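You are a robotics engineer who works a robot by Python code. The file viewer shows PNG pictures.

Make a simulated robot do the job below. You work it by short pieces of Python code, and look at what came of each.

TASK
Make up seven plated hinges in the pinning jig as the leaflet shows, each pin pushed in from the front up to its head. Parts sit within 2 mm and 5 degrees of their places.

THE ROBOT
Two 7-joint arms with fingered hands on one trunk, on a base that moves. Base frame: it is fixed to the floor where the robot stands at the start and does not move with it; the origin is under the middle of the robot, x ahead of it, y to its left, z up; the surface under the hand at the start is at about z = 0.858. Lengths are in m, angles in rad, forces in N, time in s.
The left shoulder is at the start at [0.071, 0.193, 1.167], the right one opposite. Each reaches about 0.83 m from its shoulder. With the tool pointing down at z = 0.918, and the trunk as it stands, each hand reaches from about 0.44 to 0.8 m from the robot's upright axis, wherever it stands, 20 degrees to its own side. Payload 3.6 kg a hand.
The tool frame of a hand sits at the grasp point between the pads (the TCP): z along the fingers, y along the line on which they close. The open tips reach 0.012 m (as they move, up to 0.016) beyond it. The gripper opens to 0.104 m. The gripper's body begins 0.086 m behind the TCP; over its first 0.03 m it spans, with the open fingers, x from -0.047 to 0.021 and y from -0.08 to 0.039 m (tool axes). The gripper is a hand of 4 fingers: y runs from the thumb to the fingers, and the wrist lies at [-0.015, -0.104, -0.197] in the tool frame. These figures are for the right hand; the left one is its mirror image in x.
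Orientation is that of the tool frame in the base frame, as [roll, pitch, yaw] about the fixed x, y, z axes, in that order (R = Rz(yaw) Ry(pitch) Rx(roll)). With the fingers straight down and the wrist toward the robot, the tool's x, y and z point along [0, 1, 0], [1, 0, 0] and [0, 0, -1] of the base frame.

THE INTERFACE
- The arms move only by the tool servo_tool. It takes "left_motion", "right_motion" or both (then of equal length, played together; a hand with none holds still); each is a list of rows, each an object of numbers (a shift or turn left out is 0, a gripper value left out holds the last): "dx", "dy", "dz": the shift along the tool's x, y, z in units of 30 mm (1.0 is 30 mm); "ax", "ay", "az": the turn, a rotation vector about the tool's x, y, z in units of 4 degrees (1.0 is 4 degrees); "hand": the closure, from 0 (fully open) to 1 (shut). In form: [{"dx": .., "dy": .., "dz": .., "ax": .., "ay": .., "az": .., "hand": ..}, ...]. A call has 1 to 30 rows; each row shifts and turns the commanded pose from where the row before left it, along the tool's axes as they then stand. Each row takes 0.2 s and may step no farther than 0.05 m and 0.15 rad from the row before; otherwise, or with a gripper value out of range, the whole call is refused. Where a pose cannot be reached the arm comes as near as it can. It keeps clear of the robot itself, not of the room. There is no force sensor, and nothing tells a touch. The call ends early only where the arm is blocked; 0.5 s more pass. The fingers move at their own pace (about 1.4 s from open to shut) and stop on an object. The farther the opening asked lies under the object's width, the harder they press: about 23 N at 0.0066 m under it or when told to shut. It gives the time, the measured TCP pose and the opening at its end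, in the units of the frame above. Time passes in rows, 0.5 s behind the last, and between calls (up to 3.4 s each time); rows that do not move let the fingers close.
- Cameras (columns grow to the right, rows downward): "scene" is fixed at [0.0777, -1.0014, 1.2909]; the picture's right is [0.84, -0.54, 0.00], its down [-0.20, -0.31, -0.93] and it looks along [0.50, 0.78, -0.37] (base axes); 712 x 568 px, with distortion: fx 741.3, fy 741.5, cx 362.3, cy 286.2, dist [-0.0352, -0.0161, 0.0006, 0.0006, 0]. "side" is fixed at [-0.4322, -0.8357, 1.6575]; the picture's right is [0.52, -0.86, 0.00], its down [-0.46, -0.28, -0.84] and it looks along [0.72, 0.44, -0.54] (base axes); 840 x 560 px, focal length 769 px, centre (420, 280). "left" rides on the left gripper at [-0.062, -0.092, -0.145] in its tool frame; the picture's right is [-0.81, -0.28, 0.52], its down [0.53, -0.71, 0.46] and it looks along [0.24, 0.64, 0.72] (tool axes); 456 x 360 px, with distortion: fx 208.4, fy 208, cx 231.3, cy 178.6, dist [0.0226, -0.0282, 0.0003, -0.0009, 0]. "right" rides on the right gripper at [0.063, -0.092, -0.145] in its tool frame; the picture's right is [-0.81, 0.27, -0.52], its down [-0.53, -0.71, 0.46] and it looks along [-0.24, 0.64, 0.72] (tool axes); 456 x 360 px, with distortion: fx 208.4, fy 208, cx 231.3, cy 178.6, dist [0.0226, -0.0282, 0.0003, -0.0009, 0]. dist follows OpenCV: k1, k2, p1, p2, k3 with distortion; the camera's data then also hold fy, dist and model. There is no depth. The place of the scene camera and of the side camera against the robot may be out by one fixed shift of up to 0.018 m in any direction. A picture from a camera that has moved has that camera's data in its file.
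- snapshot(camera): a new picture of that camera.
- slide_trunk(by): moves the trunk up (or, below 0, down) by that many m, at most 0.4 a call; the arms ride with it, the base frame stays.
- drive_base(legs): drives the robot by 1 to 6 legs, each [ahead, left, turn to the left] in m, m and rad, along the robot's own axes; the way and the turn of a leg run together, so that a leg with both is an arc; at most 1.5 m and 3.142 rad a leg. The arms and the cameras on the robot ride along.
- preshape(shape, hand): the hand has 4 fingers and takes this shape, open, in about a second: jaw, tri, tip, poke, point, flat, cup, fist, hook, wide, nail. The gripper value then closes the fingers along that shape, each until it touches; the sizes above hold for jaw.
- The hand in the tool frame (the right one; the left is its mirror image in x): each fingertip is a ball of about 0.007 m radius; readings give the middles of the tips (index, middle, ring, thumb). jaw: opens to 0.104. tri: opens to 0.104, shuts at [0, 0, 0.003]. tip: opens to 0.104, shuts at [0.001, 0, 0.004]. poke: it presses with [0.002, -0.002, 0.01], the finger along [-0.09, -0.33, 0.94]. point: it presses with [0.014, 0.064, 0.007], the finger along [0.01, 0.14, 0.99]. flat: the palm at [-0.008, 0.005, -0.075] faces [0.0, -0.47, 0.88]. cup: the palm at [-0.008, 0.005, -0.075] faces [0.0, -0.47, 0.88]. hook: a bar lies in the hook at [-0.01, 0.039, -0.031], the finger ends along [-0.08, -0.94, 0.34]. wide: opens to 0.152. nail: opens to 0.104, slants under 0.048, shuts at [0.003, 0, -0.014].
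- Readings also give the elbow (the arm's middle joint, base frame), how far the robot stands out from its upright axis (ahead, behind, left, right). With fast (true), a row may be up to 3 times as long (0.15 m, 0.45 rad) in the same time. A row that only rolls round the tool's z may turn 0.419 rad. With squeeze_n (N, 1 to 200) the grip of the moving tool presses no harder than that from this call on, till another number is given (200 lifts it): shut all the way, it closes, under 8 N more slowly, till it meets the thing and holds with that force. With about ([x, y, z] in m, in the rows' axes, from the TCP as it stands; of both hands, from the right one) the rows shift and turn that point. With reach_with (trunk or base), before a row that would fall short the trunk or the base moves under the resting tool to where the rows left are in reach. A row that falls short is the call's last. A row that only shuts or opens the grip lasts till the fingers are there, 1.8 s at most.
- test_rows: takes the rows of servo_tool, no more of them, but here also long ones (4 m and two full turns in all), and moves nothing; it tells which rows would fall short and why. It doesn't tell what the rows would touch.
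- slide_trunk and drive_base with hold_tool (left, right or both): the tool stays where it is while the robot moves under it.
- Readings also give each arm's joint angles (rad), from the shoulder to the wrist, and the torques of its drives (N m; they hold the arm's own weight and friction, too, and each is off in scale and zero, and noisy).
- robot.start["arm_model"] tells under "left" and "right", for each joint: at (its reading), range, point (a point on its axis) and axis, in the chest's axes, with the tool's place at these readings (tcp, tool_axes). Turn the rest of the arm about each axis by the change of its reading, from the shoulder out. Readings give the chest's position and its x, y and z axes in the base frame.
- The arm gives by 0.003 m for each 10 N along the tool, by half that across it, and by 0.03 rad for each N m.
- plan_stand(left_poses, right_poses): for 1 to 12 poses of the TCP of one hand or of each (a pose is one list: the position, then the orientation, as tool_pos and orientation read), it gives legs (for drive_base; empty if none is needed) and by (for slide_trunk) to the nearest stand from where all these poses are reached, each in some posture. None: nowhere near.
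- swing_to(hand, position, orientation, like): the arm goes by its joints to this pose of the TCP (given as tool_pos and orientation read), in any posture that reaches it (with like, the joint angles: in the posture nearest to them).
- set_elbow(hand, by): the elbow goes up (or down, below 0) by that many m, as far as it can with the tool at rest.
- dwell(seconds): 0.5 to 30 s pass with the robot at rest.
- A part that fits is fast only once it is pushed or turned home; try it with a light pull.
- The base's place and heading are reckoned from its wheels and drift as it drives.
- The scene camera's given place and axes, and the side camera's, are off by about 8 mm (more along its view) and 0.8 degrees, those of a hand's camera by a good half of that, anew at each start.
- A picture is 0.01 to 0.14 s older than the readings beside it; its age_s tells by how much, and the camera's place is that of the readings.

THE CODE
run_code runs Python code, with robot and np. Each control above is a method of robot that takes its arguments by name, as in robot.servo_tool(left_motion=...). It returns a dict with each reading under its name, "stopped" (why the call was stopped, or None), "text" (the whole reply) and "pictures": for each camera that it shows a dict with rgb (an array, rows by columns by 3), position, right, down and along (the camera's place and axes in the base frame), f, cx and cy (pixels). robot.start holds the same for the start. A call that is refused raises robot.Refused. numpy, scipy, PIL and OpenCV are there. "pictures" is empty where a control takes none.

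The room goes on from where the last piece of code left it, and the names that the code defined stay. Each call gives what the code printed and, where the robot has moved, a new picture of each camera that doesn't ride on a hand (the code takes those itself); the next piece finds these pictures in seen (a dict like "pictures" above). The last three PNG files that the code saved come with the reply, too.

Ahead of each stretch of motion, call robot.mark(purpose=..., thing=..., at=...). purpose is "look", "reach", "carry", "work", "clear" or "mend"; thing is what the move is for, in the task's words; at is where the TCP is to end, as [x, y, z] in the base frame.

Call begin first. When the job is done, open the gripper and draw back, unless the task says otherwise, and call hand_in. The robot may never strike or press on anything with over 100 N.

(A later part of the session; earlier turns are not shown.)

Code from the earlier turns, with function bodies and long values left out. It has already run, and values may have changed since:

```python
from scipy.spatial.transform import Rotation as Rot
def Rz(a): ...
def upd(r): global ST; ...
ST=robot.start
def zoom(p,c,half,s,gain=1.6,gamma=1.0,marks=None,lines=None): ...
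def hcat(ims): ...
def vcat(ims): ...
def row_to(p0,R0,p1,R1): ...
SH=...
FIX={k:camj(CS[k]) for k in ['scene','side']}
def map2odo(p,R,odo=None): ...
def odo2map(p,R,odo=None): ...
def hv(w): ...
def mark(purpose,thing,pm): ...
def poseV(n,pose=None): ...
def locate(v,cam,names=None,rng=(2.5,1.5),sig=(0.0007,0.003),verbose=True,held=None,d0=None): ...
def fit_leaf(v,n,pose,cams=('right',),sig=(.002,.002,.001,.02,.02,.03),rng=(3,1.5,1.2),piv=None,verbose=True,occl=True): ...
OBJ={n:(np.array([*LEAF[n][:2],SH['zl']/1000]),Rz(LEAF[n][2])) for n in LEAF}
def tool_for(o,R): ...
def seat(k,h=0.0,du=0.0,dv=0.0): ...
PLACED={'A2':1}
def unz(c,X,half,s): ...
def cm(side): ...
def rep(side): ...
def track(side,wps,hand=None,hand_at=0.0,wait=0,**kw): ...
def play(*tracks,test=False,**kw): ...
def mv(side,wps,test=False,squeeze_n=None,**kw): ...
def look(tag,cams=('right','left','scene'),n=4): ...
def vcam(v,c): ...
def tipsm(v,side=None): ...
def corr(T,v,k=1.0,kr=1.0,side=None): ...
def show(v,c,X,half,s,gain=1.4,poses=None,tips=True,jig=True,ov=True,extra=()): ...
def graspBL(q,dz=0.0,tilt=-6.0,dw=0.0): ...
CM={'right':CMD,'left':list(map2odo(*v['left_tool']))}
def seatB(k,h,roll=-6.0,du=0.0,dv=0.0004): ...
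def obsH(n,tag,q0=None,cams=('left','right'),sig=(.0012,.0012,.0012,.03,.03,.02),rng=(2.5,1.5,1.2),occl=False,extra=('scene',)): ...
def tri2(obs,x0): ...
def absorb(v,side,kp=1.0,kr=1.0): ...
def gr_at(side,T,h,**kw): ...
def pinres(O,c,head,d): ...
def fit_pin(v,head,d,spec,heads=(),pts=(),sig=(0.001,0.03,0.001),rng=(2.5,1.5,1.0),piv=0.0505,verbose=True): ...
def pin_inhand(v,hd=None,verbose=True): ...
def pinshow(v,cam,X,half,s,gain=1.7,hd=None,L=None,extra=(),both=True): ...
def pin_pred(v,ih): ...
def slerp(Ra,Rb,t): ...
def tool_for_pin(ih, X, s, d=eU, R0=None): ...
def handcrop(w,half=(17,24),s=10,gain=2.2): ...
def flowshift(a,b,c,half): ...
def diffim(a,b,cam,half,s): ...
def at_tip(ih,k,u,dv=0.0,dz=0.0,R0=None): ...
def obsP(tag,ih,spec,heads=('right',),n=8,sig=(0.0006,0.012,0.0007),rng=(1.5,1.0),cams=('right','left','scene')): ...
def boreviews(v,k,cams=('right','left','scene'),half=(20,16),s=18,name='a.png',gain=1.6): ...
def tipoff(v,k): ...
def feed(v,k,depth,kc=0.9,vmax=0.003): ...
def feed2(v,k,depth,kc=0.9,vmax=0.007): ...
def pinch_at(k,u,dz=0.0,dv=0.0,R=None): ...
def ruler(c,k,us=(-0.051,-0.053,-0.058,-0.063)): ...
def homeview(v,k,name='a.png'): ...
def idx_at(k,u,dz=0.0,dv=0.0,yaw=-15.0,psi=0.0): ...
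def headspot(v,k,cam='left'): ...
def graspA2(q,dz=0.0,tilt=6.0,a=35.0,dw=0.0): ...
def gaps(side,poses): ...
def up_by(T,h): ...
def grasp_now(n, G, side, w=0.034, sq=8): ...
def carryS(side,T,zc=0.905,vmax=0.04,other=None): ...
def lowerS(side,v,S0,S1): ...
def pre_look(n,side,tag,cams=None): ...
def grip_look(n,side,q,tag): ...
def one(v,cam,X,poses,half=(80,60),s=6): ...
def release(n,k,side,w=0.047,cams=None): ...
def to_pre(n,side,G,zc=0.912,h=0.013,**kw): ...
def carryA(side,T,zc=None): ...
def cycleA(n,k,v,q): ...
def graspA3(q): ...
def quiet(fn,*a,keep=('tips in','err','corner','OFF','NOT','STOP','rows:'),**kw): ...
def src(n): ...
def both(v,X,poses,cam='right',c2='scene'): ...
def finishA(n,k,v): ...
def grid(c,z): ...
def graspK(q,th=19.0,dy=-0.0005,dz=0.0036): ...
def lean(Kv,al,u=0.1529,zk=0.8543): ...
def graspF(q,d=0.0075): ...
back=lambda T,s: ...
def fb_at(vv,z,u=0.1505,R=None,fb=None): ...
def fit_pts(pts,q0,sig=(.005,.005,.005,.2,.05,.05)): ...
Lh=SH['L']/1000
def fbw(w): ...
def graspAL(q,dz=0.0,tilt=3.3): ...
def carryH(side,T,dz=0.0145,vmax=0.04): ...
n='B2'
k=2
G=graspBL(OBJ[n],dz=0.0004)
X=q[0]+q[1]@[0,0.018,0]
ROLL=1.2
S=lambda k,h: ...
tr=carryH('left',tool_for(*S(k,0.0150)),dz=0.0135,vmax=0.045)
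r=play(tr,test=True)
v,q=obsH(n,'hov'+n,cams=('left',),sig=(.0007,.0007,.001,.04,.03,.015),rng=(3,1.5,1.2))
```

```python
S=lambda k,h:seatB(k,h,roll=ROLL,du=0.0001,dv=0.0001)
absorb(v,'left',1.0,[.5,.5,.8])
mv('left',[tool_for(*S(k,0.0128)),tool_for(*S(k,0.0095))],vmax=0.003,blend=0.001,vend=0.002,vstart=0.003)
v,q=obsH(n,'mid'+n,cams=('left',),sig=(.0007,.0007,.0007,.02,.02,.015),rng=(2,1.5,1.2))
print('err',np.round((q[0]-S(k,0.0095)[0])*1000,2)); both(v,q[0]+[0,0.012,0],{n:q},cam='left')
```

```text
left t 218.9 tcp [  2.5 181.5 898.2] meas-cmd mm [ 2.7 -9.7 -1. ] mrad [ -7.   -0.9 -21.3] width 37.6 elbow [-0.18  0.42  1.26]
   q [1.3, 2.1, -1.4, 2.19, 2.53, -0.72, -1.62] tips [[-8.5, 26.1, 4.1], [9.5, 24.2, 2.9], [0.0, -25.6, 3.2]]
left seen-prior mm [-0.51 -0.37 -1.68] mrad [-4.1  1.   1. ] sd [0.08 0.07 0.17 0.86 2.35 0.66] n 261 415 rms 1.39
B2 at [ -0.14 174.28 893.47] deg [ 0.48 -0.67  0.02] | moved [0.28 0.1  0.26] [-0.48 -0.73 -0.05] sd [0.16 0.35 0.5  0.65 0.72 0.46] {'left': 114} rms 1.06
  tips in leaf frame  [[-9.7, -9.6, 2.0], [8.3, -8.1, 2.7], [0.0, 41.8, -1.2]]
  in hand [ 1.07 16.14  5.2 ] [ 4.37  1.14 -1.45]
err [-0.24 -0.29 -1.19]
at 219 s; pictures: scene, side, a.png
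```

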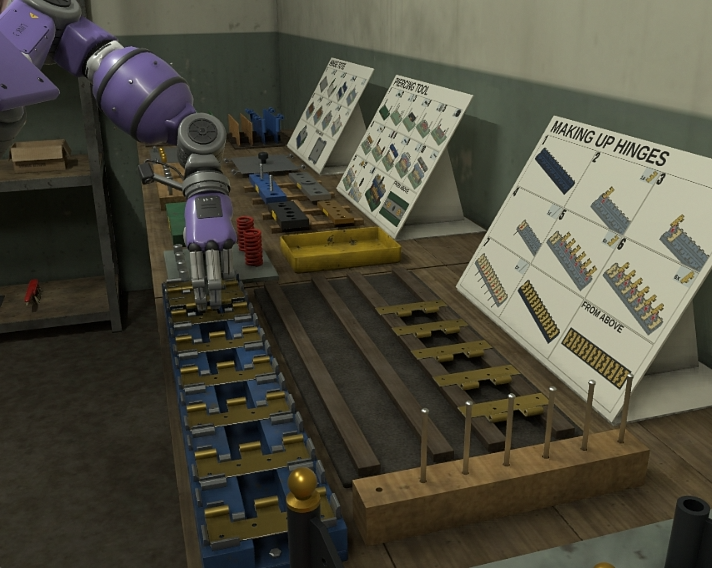

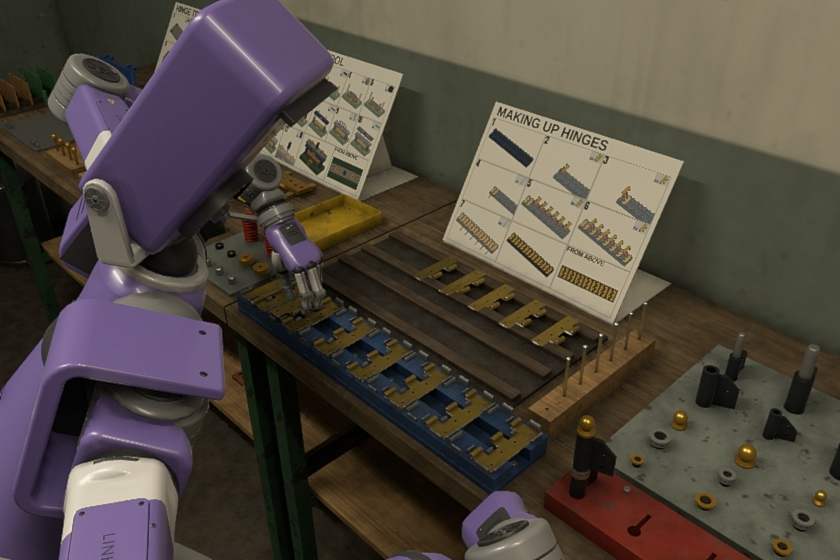

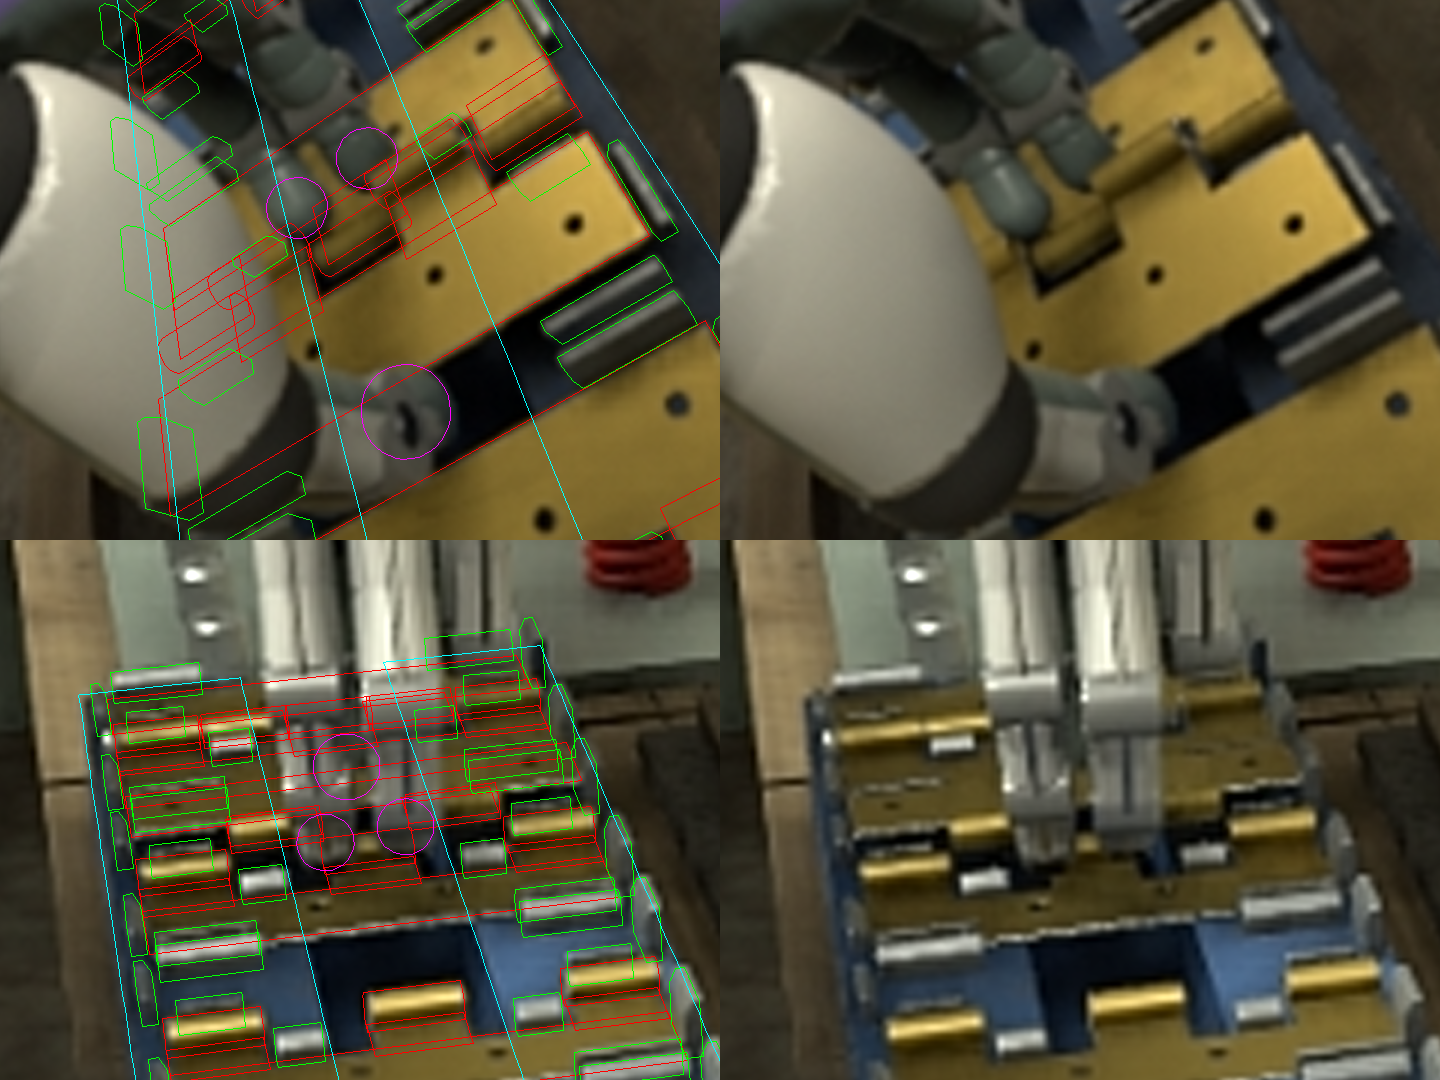

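```python
absorb(v,'left',1.0,[.5,.5,.5])
T=tool_for(*S(k,0.0056)); p0,R0=cm('left')
play(('left',[map2odo((p0+T[0])/2,slerp(R0,T[1],0.7)),map2odo(*T)],{}))
v,q=obsH(n,'low'+n,cams=('left',),sig=(.0007,.0007,.0007,.02,.02,.015),rng=(2,1.5,1.2),occl=True)
print('err',np.round((q[0]-S(k,0.0056)[0])*1000,2),tipsm(v)); both(v,q[0]+[0,0.012,0],{n:q},cam='left')
```

```text
left t 219.6 tcp [  2.4 183.1 895.2] meas-cmd mm [ 2.9 -7.9  0.2] mrad [  2.9  -2.3 -23.3] width 37.8 elbow [-0.17  0.41  1.26]
   q [1.28, 2.09, -1.39, 2.18, 2.51, -0.73, -1.6] tips [[-8.5, 26.1, 4.1], [9.5, 24.2, 2.9], [0.0, -25.6, 3.2]]
left seen-prior mm [-0.27  0.84 -0.17] mrad [-0.7  0.3 -1. ] sd [0.07 0.07 0.17 0.81 2.33 0.63] n 272 428 rms 1.38
B2 at [ -0.15 175.43 891.3 ] deg [ 0.23 -0.29 -0.16] | moved [0.08 0.03 0.37] [-0.93 -0.31 -0.11] sd [0.2  0.36 0.53 0.81 0.82 0.52] {'left': 60} rms 1.02
  tips in leaf frame  [[-9.8, -9.7, 1.3], [8.3, -8.1, 1.9], [-0.2, 41.8, -1.2]]
  in hand [ 1.1  16.16  4.5 ] [ 3.45  1.46 -1.32]
err [-0.25  0.86  0.54] [[-10.0, 165.8, 892.5], [8.1, 167.3, 893.2], [-0.2, 217.2, 890.3]]
at 220 s; pictures: scene, side, a.png
```

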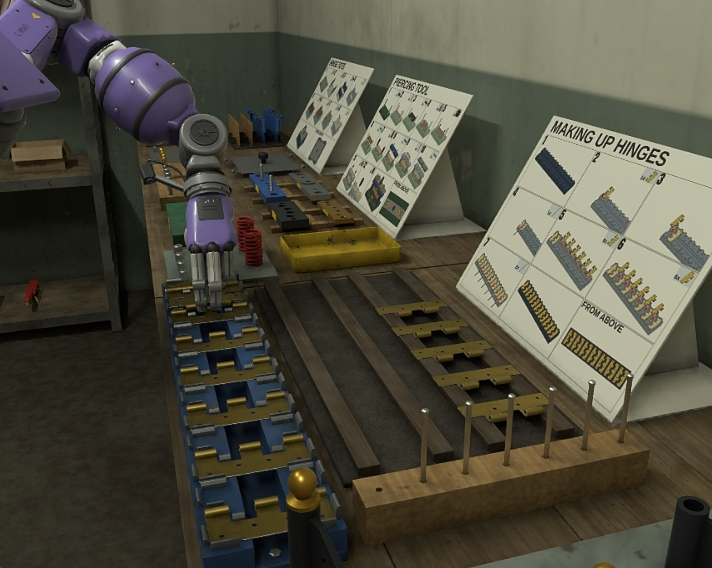

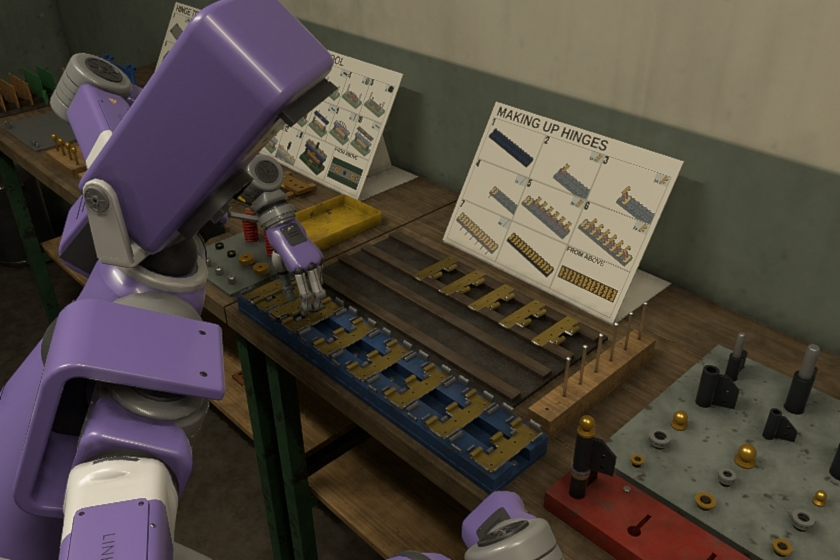

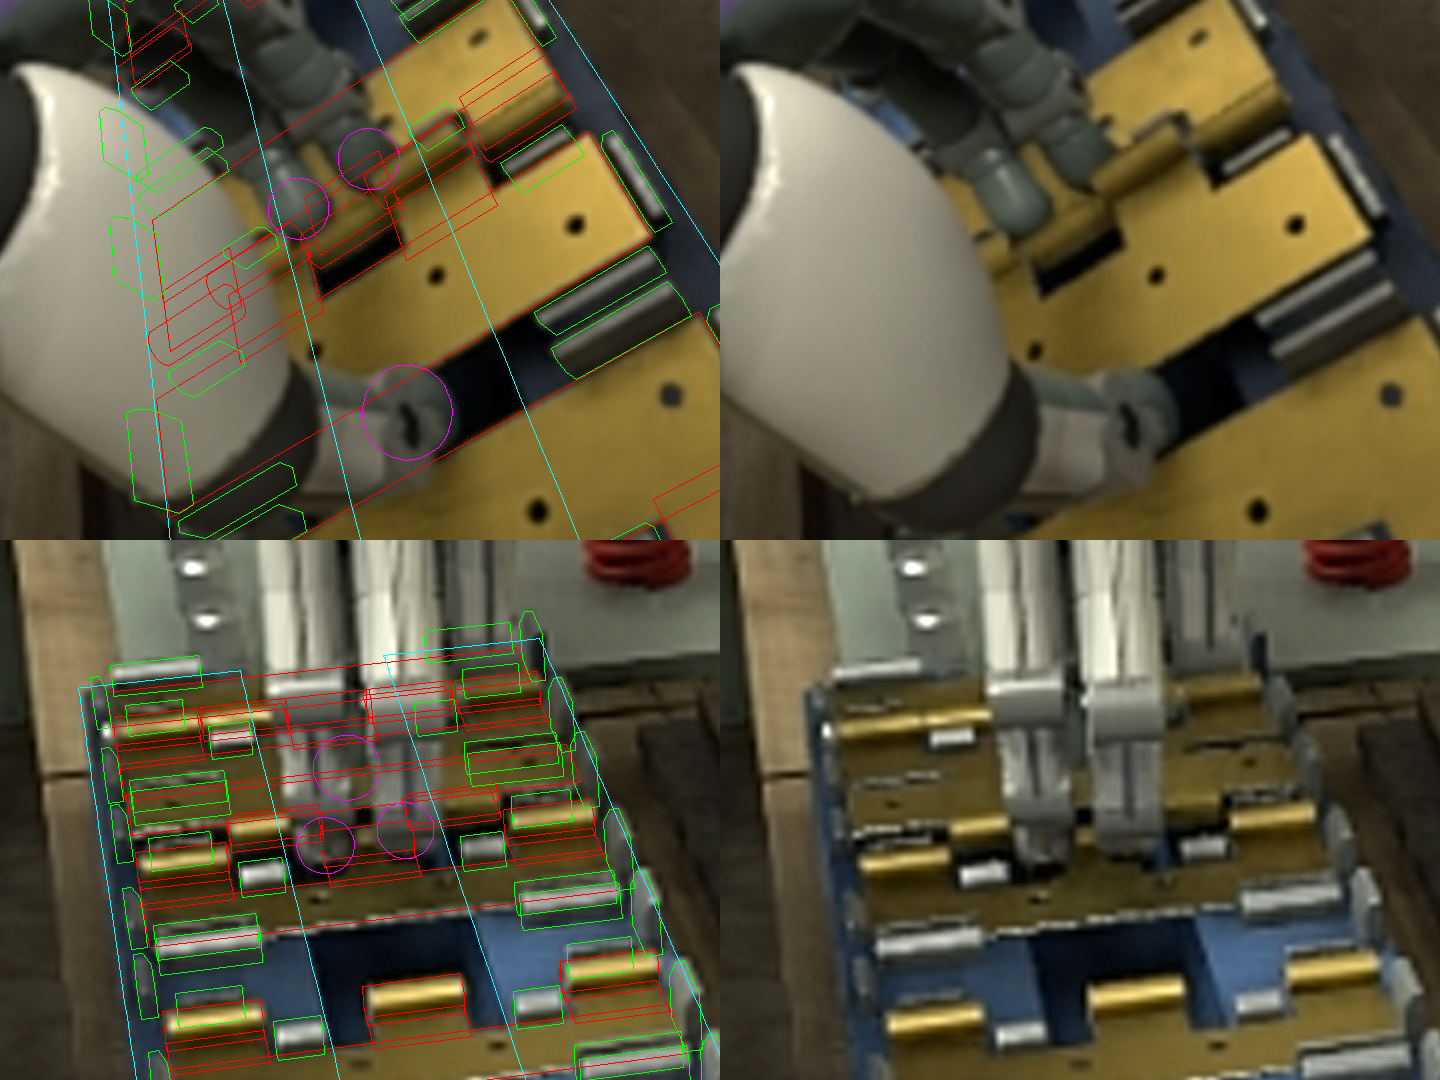

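```python
def releaseB(n,k,dv=-0.001,w=0.0445):
    p0,R0=cm('left'); mark('clear','two-knuckle leaf',p0+[0,0,0.03])
    pw=map2odo(p0+[0,dv,0],R0); row=row_to(CM['left'][0],CM['left'][1],*pw); row['hand']=float(hv(w))
    upd(robot.servo_tool(left_motion=[row,{}, {}])); CM['left'][0],CM['left'][1]=pw; rep('left')
    v=look('rel'+n,('left','scene'),n=6); locate(v,'left',rng=(3,1.5),sig=(0.001,0.004),verbose=False)
    q=fit_leaf(v,n,seat(k,0.0002),('left',),sig=(.0004,.0004,.002,.04,.03,.006),rng=(3,1.5,1.2))
    hz=(poseV(n,q)[:8,2]-poseV(n,seat(k))[:8,2])*1000; print('plate corners over the rails',np.round(hz[::2],1),tipsm(v))
    return v,q,np.abs(hz).max()<1.2
v,q,ok=releaseB(n,k); print(ok); both(v,q[0]+[0,0.005,0],{n:q},cam='left')
```

```text
left t 220.6 tcp [  3.  181.9 895.9] meas-cmd mm [ 3.4 -8.1  0.9] mrad [  2.9  -2.3 -23.3] width 42.4 elbow [-0.17  0.42  1.26]
   q [1.28, 2.09, -1.39, 2.19, 2.51, -0.72, -1.6] tips [[-9.5, 28.4, 4.1], [9.0, 28.4, 2.0], [-0.5, -28.3, 3.2]]
B2 at [  0.17 174.62 884.86] deg [-0.27 -1.13 -0.09] | moved [ 0.2   0.15 -0.59] [-0.27 -1.13 -0.09] sd [0.2  0.34 0.57 0.89 0.8  0.31] {'left': 68} rms 0.86
plate corners over the rails [-1.4 -1.5  0.7  0.5] [[-11.2, 162.3, 892.2], [7.3, 161.9, 893.9], [-0.7, 218.7, 889.7]]
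False
at 221 s; pictures: scene, side, a.png
```

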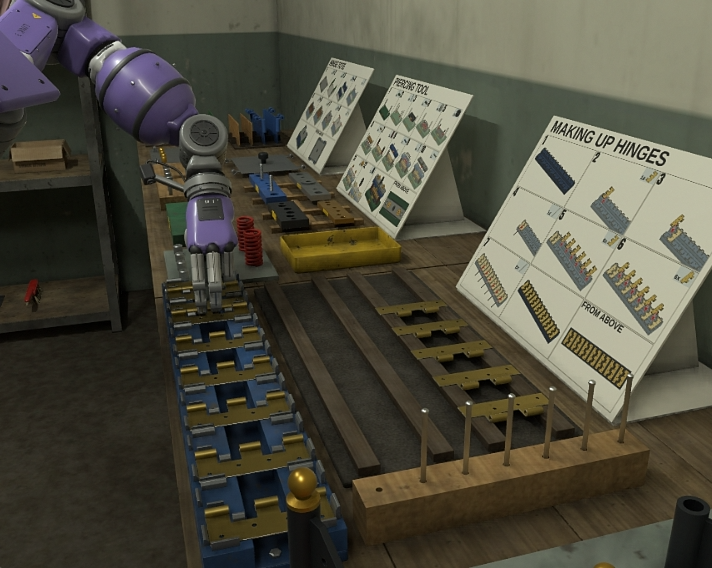

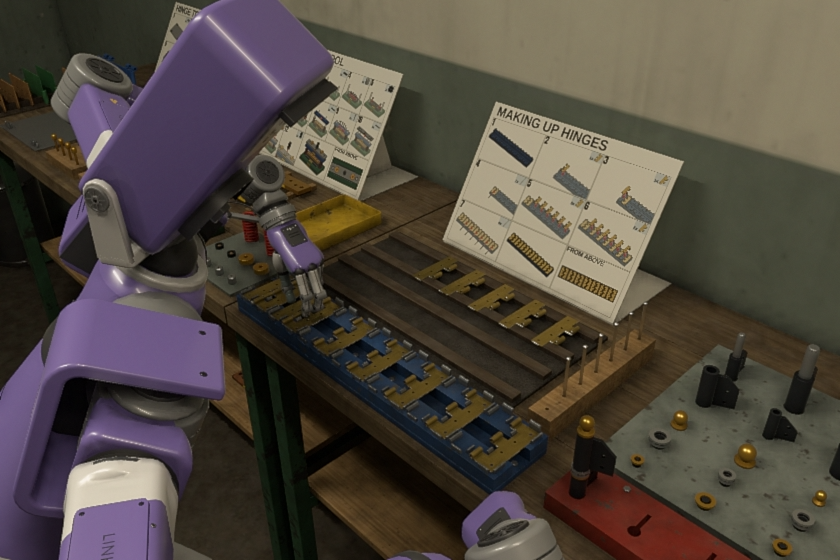

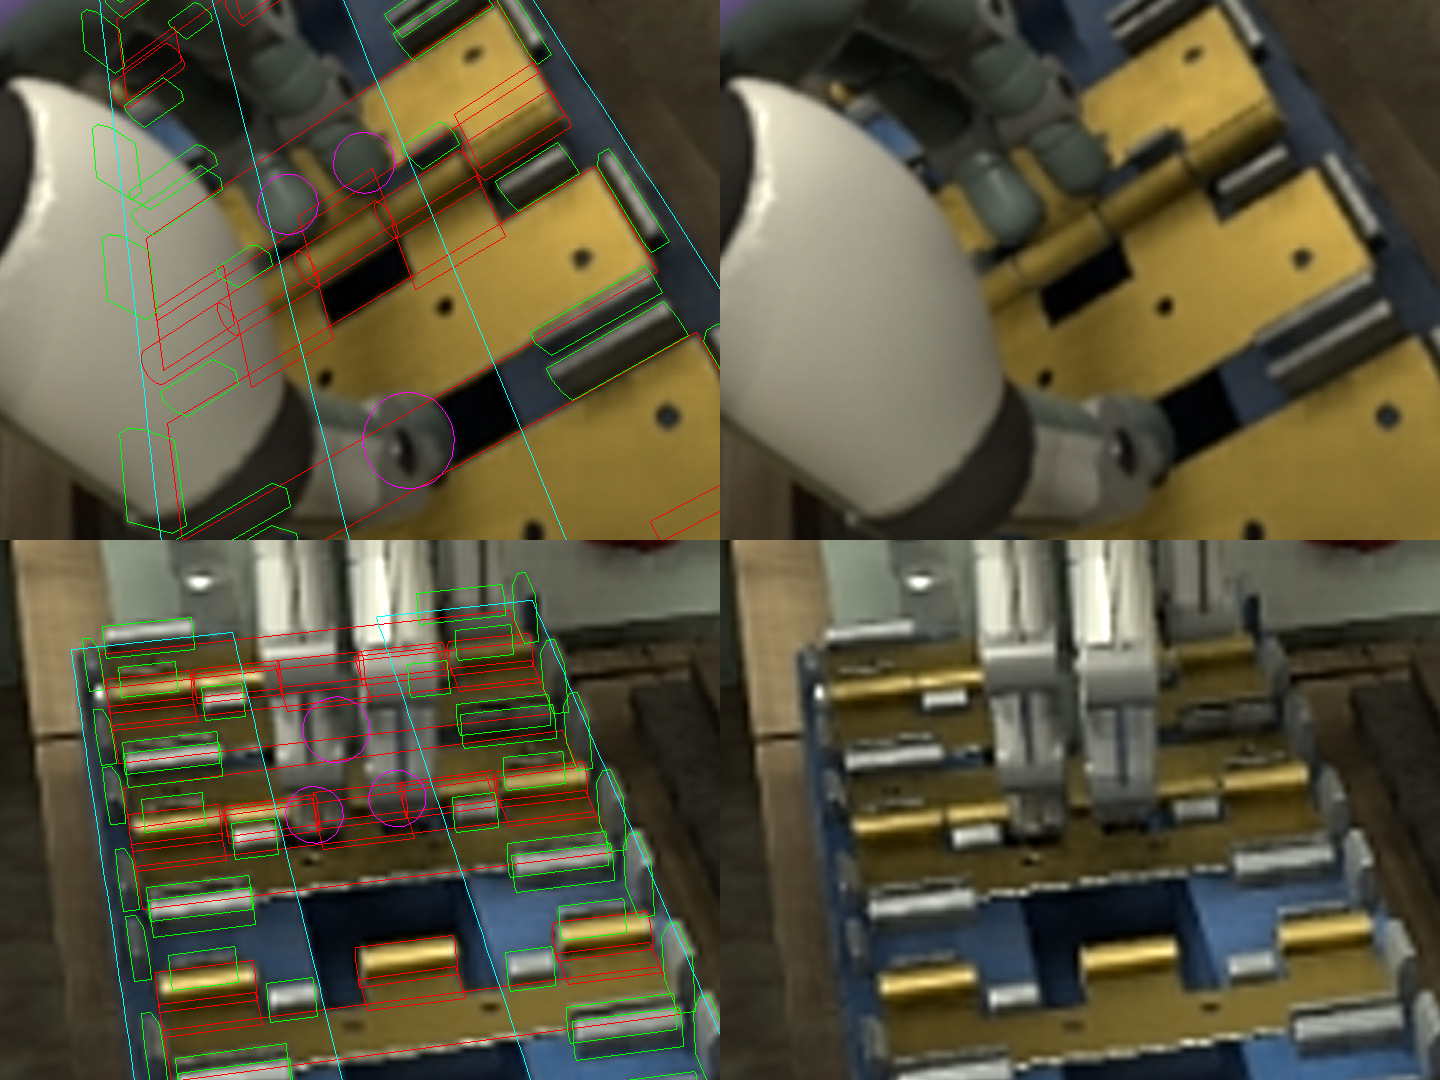

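```python
def seatedB(n,k): OBJ[n]=seat(k,0.0,0.0,0.0001); PLACED[n]=k
seatedB('B2',2)
def pickB(n):
    G=graspBL(OBJ[n],dz=0.0004); p0,R0=cm('left'); mark('reach','two-knuckle leaf',G[0]); dr=(G[0]-p0)[:2]; dr/=np.linalg.norm(dr)
    tr=track('left',[(p0+[0,0,0.016],R0),(np.r_[p0[:2]+0.02*dr,0.920],R0),(np.r_[G[0][:2]-0.03*dr,0.905],G[1]),up_by(G,0.022),up_by(G,0.008)],vmax=0.045,blend=0.006,acc=0.014,vstart=0.005,vend=0.005,hand=hv(0.048),hand_at=1.5)
    g=gaps('left',tr[1]); r=play(tr,test=True); assert 'every row' in r['text'] and min(g.values())>15,g
    play(tr); v,q=pre_look(n,'left','pre'+n); print('err',np.round(v['left_d']*1000,1))
    assert np.abs(v['left_d'][:3]).max()<0.0045
    absorb(v,'left',0.9,[.3,.3,.6]); q=(np.r_[q[0][:2],SH['zl']/1000],Rz(Rot.from_matrix(q[1]).as_rotvec()[2])); OBJ[n]=q
    grasp_now(n,graspBL(q,dz=0.0003),'left')
    v,q=grip_look(n,'left',q,'grip'+n); T=(np.array(tipsm(v))/1000-q[0])@q[1]*1000
    ok=(1.0<T[0,2]<5.3 and 1.0<T[1,2]<5.3 and -3.4<T[2,2]<0.6 and 0.035<ST['left_grip_width']<0.041 and 40.5<T[2,1]<44.5)
    return v,q,ok,show(v,'left',q[0]+[0,0.018,0],(80,60),4,poses={n:q},gain=1.6)
n='B3'; k=3
v,q,ok,im=pickB(n); print(ok); im.save('a.png')
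```

```text
11 rows: every row is in reach
left t 223.3 tcp [282.5 116.2 882.2] meas-cmd mm [  1.9 -15.4   0. ] mrad [ -1.9   0.3 -16.6] width 47.6 elbow [0.01 0.28 1.09]
   q [1.47, 1.11, -0.87, 0.92, 2.02, -1.38, -1.42] tips [[-9.2, 30.5, 4.3], [9.0, 30.4, 4.2], [0.0, -31.8, 2.8]]
left seen-prior mm [0.51 0.61 0.39] mrad [-0.6  2.3  3. ] sd [0.15 0.24 0.36 1.38 1.49 1.1 ] n 53 406 rms 1.03
B3 at [280.69 114.78 869.08] deg [ 0.02 -0.01  0.01] | moved [ 0.05 -0.01 -0.06] [ 0.02 -0.01 -0.03] sd [0.12 0.16 0.19 0.11 0.11 0.23] {'left': 141} rms 0.89
  tips in leaf frame  [[-8.6, -13.4, 12.4], [9.6, -13.2, 12.4], [0.3, 48.7, 7.3]]
err [ 0.5  0.6  0.4 -0.6  2.3  3. ]
left t 225.4 tcp [282.1 115.7 875.4] meas-cmd mm [  1.5 -15.9   1.3] mrad [ -2.   -1.6 -24.1] width 38.2 elbow [0.01 0.28 1.08]
   q [1.45, 1.1, -0.87, 0.9, 2.02, -1.38, -1.44] tips [[-8.6, 25.2, 3.7], [7.3, 25.1, 4.5], [-0.4, -26.2, 3.1]]
left seen-prior mm [-0.23  0.7   0.93] mrad [-1.7  3.2 -2.6] sd [0.28 0.47 0.49 1.68 2.07 1.84] n 34 254 rms 0.98
B3 at [280.95 115.64 869.27] deg [-0.28 -0.05  1.03] | moved [-0.1   0.86  0.02] [-0.28 -0.05  1.02] sd [0.15 0.33 0.42 0.51 0.4  0.36] {'left': 128} rms 0.68
  tips in leaf frame  [[-9.3, -8.6, 4.7], [6.6, -9.0, 3.8], [-0.1, 42.4, 0.0]]
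  in hand [ 0.55 15.93  7.45] [ 5.82  0.29 -1.15]
True
at 225 s; pictures: scene, side, a.png
```

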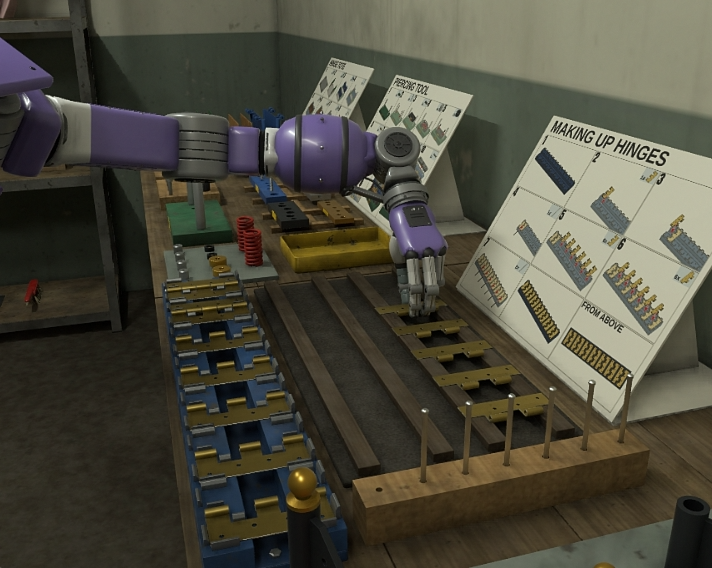

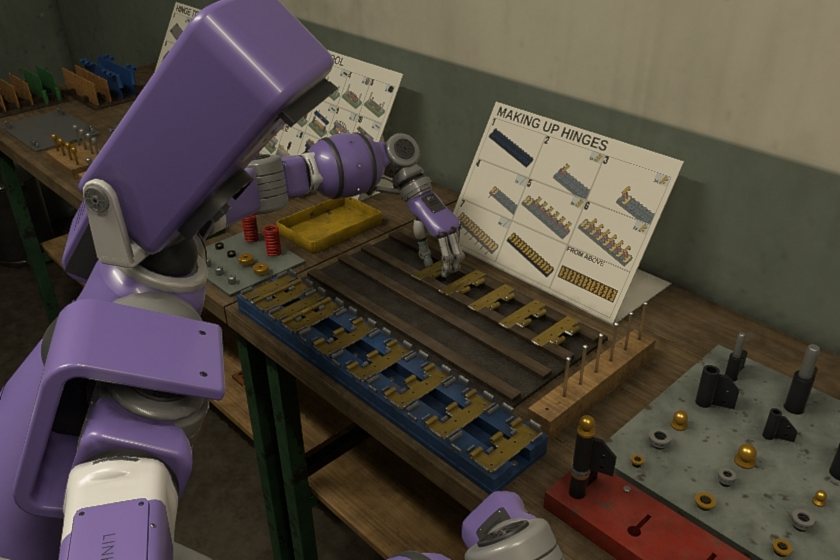

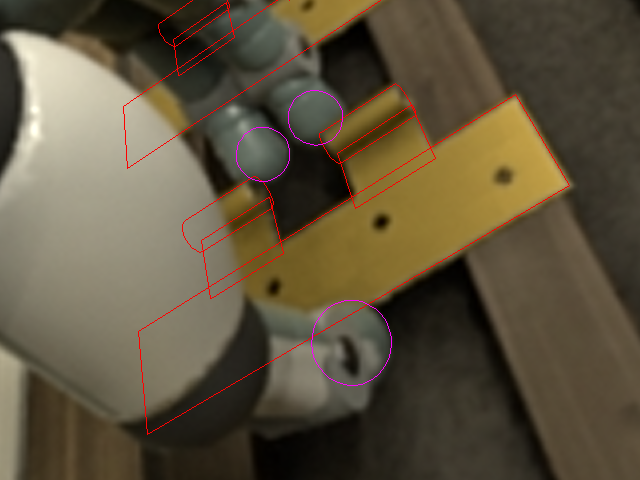

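```python
def placeB(n,k,v):
    ims=[]; pic=lambda v,q:ims.append(show(v,'left',q[0]+[0,0.008,0],(80,60),4,poses={n:q},gain=1.6))
    def save(): vcat([hcat(ims[i:i+2]) for i in range(0,len(ims),2)]).save('a.png')
    absorb(v,'left',0.8,[.2,.2,.5]); mark('carry','two-knuckle leaf',tool_for(*S(k,0.0055))[0])
    tr=carryH('left',tool_for(*S(k,0.0150)),dz=0.0135,vmax=0.045); g=gaps('left',tr[1]); r=play(tr,test=True); assert 'every row' in r['text'] and min(g.values())>15,g
    play(tr)
    def meas(tag,h,sig,rng,occl=False):
        v,q=obsH(n,tag+n,cams=('left',),sig=sig,rng=rng,occl=occl); e=(q[0]-S(k,h)[0])*1000; an=np.degrees(Rot.from_matrix(q[1]).as_rotvec()); print('err',tag,np.round(e,2),np.round(an,1),round(ST['left_grip_width']*1000,1)); pic(v,q); return v,q,e,an
    v,q,e,an=meas('hov',0.015,(.0007,.0007,.0005,.02,.015,.02),(3,1.5,1.2))
    if np.abs(e).max()>3.5 or np.abs(an).max()>4 or ST['left_grip_width']<0.035: save(); print('HOVER OFF'); return v,q,False
    absorb(v,'left',1.0,[.5,.5,.8])
    mv('left',[tool_for(*S(k,0.0128)),tool_for(*S(k,0.0095))],vmax=0.003,blend=0.001,vend=0.002,vstart=0.003)
    v,q,e,an=meas('mid',0.0095,(.0005,.0005,.0003,.008,.006,.015),(2,1.5,1.2))
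    if np.abs(e[:2]).max()>1.5 or abs(e[2])>2.2 or np.abs(an).max()>3: save(); print('MID OFF'); return v,q,False
    absorb(v,'left',np.array([0.8,0.6,0.8]),[.3,.3,.5]); T=tool_for(*S(k,0.0054)); p0,R0=cm('left')
    play(('left',[map2odo(np.r_[T[0][:2],(p0[2]+T[0][2])/2],T[1]),map2odo(*T)],{}))
    v,q,e,an=meas('low',0.0054,(.0005,.0005,.0005,.012,.01,.015),(2,1.5,1.2),True)
    if abs(e[0])>1.0 or abs(e[1])>1.6 or e[2]>1.7 or np.abs(an).max()>3: save(); print('LOW OFF'); return v,q,False
    v,q,ok=releaseB(n,k,dv=float(np.clip(-0.0004-0.7*e[1]/1000,-0.0015,0.0)))
    hz=(poseV(n,q)[:8,2]-poseV(n,seat(k))[:8,2])*1000; ok=hz.max()<1.3 and hz.min()>-2.2
    X=seat(k)[0]; ims.append(show(v,'left',X,(80,60),4,ov=False,gain=1.6)); save(); show(v,'scene',X,(70,35),8,ov=False,gain=1.6).save('b.png')
    if ok: seatedB(n,k)
    return v,q,ok
v,q,ok=quiet(placeB,n,k,v); print(ok)
```

```text
11 rows: every row is in reach
  tips in leaf frame  [[-9.9, -7.3, 4.4], [8.3, -7.5, 4.6], [1.0, 41.1, 0.4]]
err hov [ 0.2   0.08 -2.2 ] [1.  0.  0.1] 35.6
  tips in leaf frame  [[-9.9, -7.3, 4.3], [8.3, -7.5, 4.6], [0.9, 41.1, 0.3]]
err mid [ 1.1  -0.23  0.08] [1.  0.  0.1] 35.6
  tips in leaf frame  [[-9.8, -7.3, 4.3], [8.4, -7.5, 4.6], [0.9, 41.1, 0.4]]
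err low [-0.18 -1.33 -0.3 ] [ 1. -0.  0.] 35.6
plate corners over the rails [0.2 0.2 0.2 0.2] [[-10.0, 73.9, 894.8], [8.0, 73.1, 895.6], [-0.0, 131.6, 890.6]]
True
at 230 s; pictures: scene, side, a.png, b.png
```

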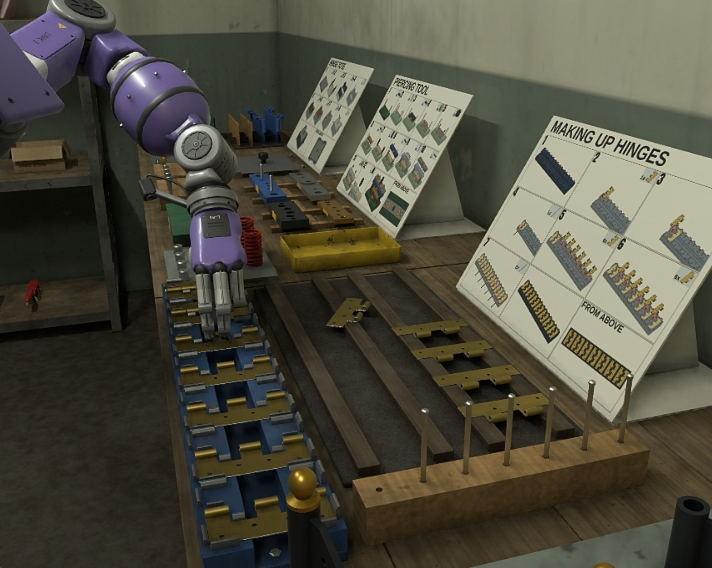

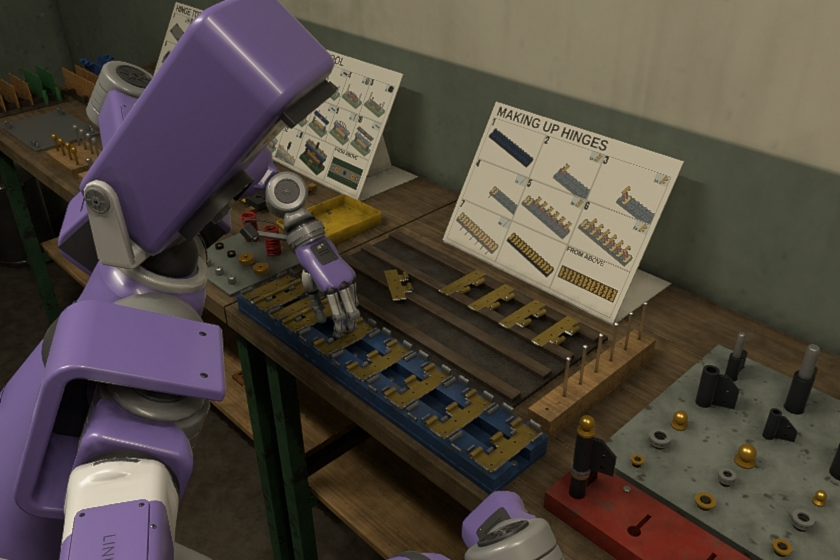

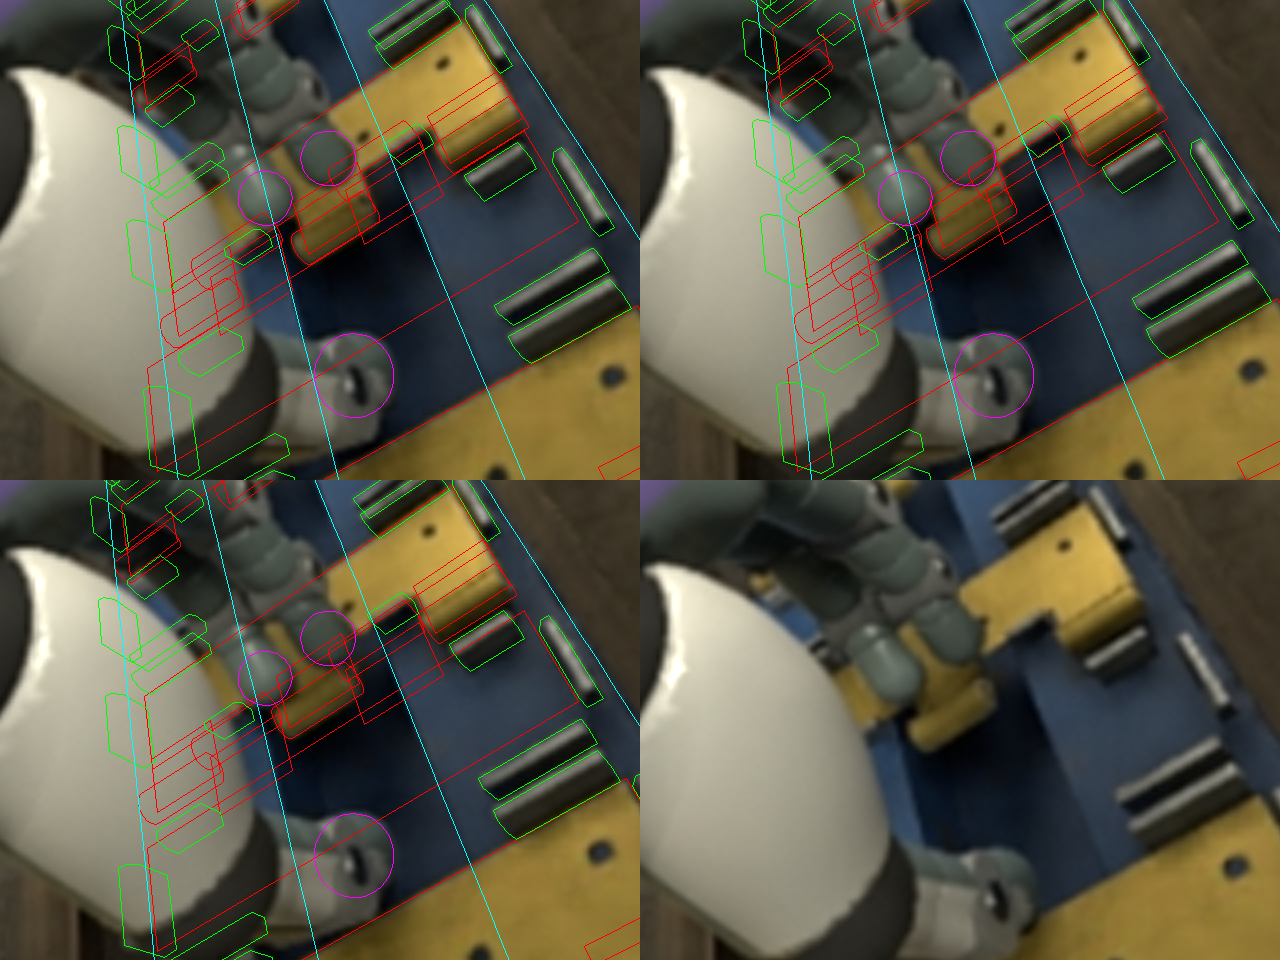

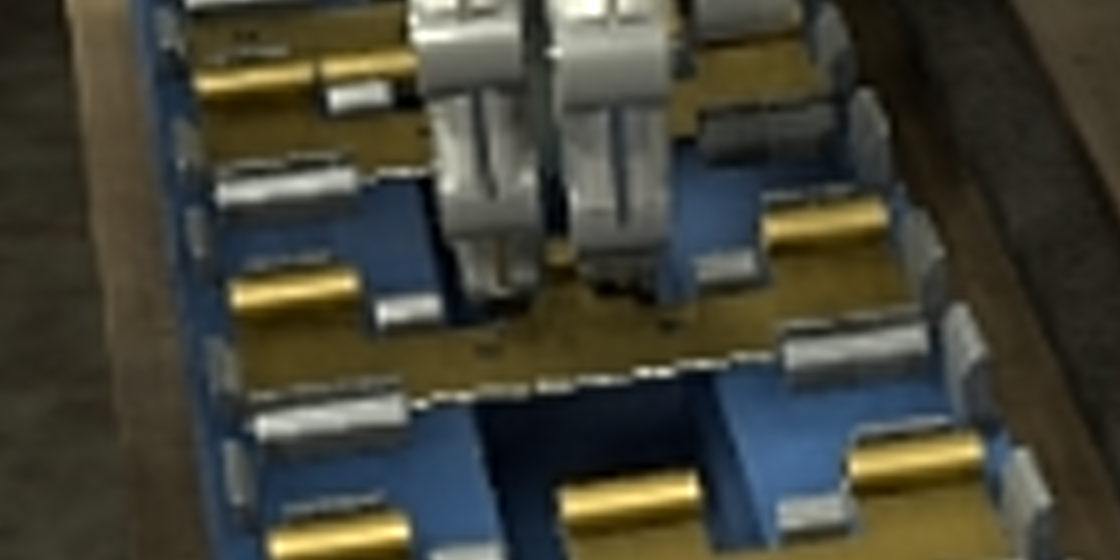

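```python
del OBJ['B3']; del PLACED['B3']
v=look('dropB3',('scene','side','left'),n=10); locate(v,'left')
sc,sd=FIX['scene'],FIX['side']
X,e=tri2([(sc,np.array([348,312.])),(sd,np.array([398,285.]))],np.array([0.19,0.19,0.87])); print(X,e)
hcat([zoom(v['scene'],sc.proj(X),(35,30),12,1.8),zoom(v['side'],sd.proj(X),(35,30),12,1.8)]).save('a.png')
```

```text
left seen-prior mm [-0.24 -1.34 -0.5 ] mrad [-2.8 -0.5  1.2] sd [0.07 0.07 0.15 0.84 1.06 0.57] n 415 465 rms 1.22
[0.18795691 0.14353906 0.87042773] 0.6291885907424444
at 230 s; pictures: a.png
```

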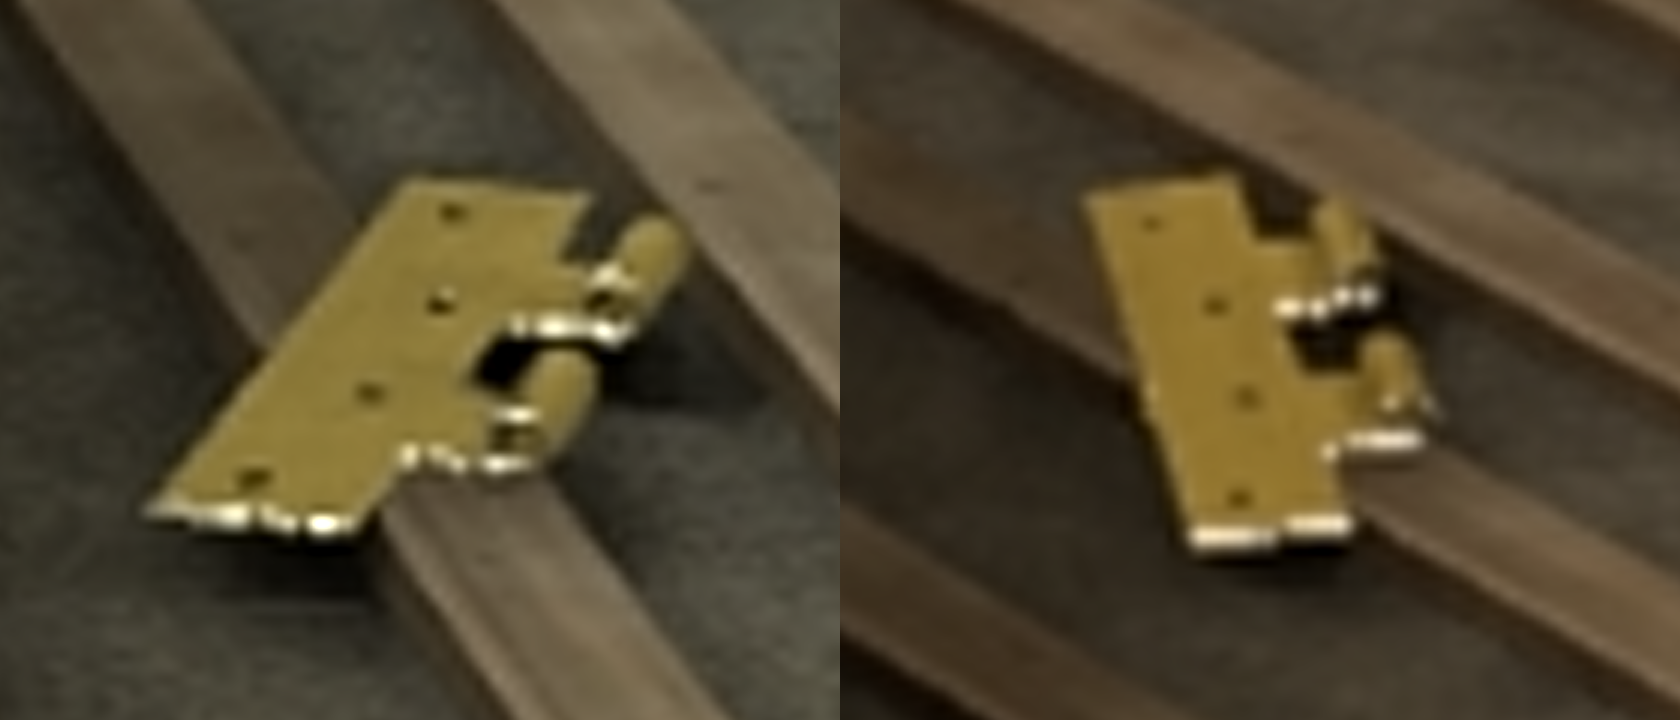

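```python
us=unz(sc,X,(35,30),12); ud=unz(sd,X,(35,30),12); n='B3'
cs=[([-Lh,0.0371,0],(143,512),(1188,532)),([-Lh,0.0128,0],(358,522),(1352,518)),([Lh,0.0371,0],(407,178),(1083,194)),([Lh,0.0128,0],(592,192),(1235,175))]
pts=[(sc,P,us(*a)) for P,a,b in cs]+[(sd,P,ud(b[0]-840,b[1])) for P,a,b in cs]
q=fit_pts(pts,(np.array([0.2,0.135,0.869]),Rz(0.9)),sig=(.02,.02,.005,.1,.1,.3)); print(q[0],np.degrees(Rot.from_matrix(q[1]).as_euler('xyz')))
q=fit_leaf(v,n,q,('scene','side'),sig=(.002,.002,.001,.03,.03,.03),rng=(2,1.2),occl=False); print(np.degrees(Rot.from_matrix(q[1]).as_euler('xyz')))
for nm,P in (('com',[0,0.019,0]),('thumb',[0,0.047,0]),('idx',[-0.009,-0.014,0]),('mid',[0.009,-0.014,0])): print(nm,np.round((q[0]+q[1]@P)*1000,1))
hcat([show(v,c,X,(35,30),12,poses={n:q},gain=1.8,jig=False,extra=[(vcam(v,c).proj(np.c_[np.full(8,u),np.linspace(0.05,0.25,8),np.full(8,0.8678)]),(0,255,255)) for u in (0.118,0.172,0.191,0.236)]) for c in ('scene','side')]).save('a.png')
```

```text
res [ 0.4 -0.5 -0.4  0.2 -0.2  0.   0.3  0.1  0.3  0.6 -0.2 -0.1  0.  -0.  -0.2 -0.1]
[0.20654138 0.1383924  0.87015212] [-1.4264984   0.1813986  57.55929464]
B3 at [206.59 138.39 869.66] deg [-1.15 -0.7  57.41] | moved [ 0.08  0.05 -0.44] [ 0.27 -0.01 -0.14] sd [0.32 0.6  0.32 0.49 0.73 0.35] {'scene': 69, 'side': 61} rms 0.76
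[-1.29040306 -0.05761381 57.41779091]
com [190.6 148.6 869.2]
thumb [167.  163.7 868.6]
idx [213.5 123.3 870. ]
mid [223.2 138.4 870. ]
at 230 s; pictures: a.png
```

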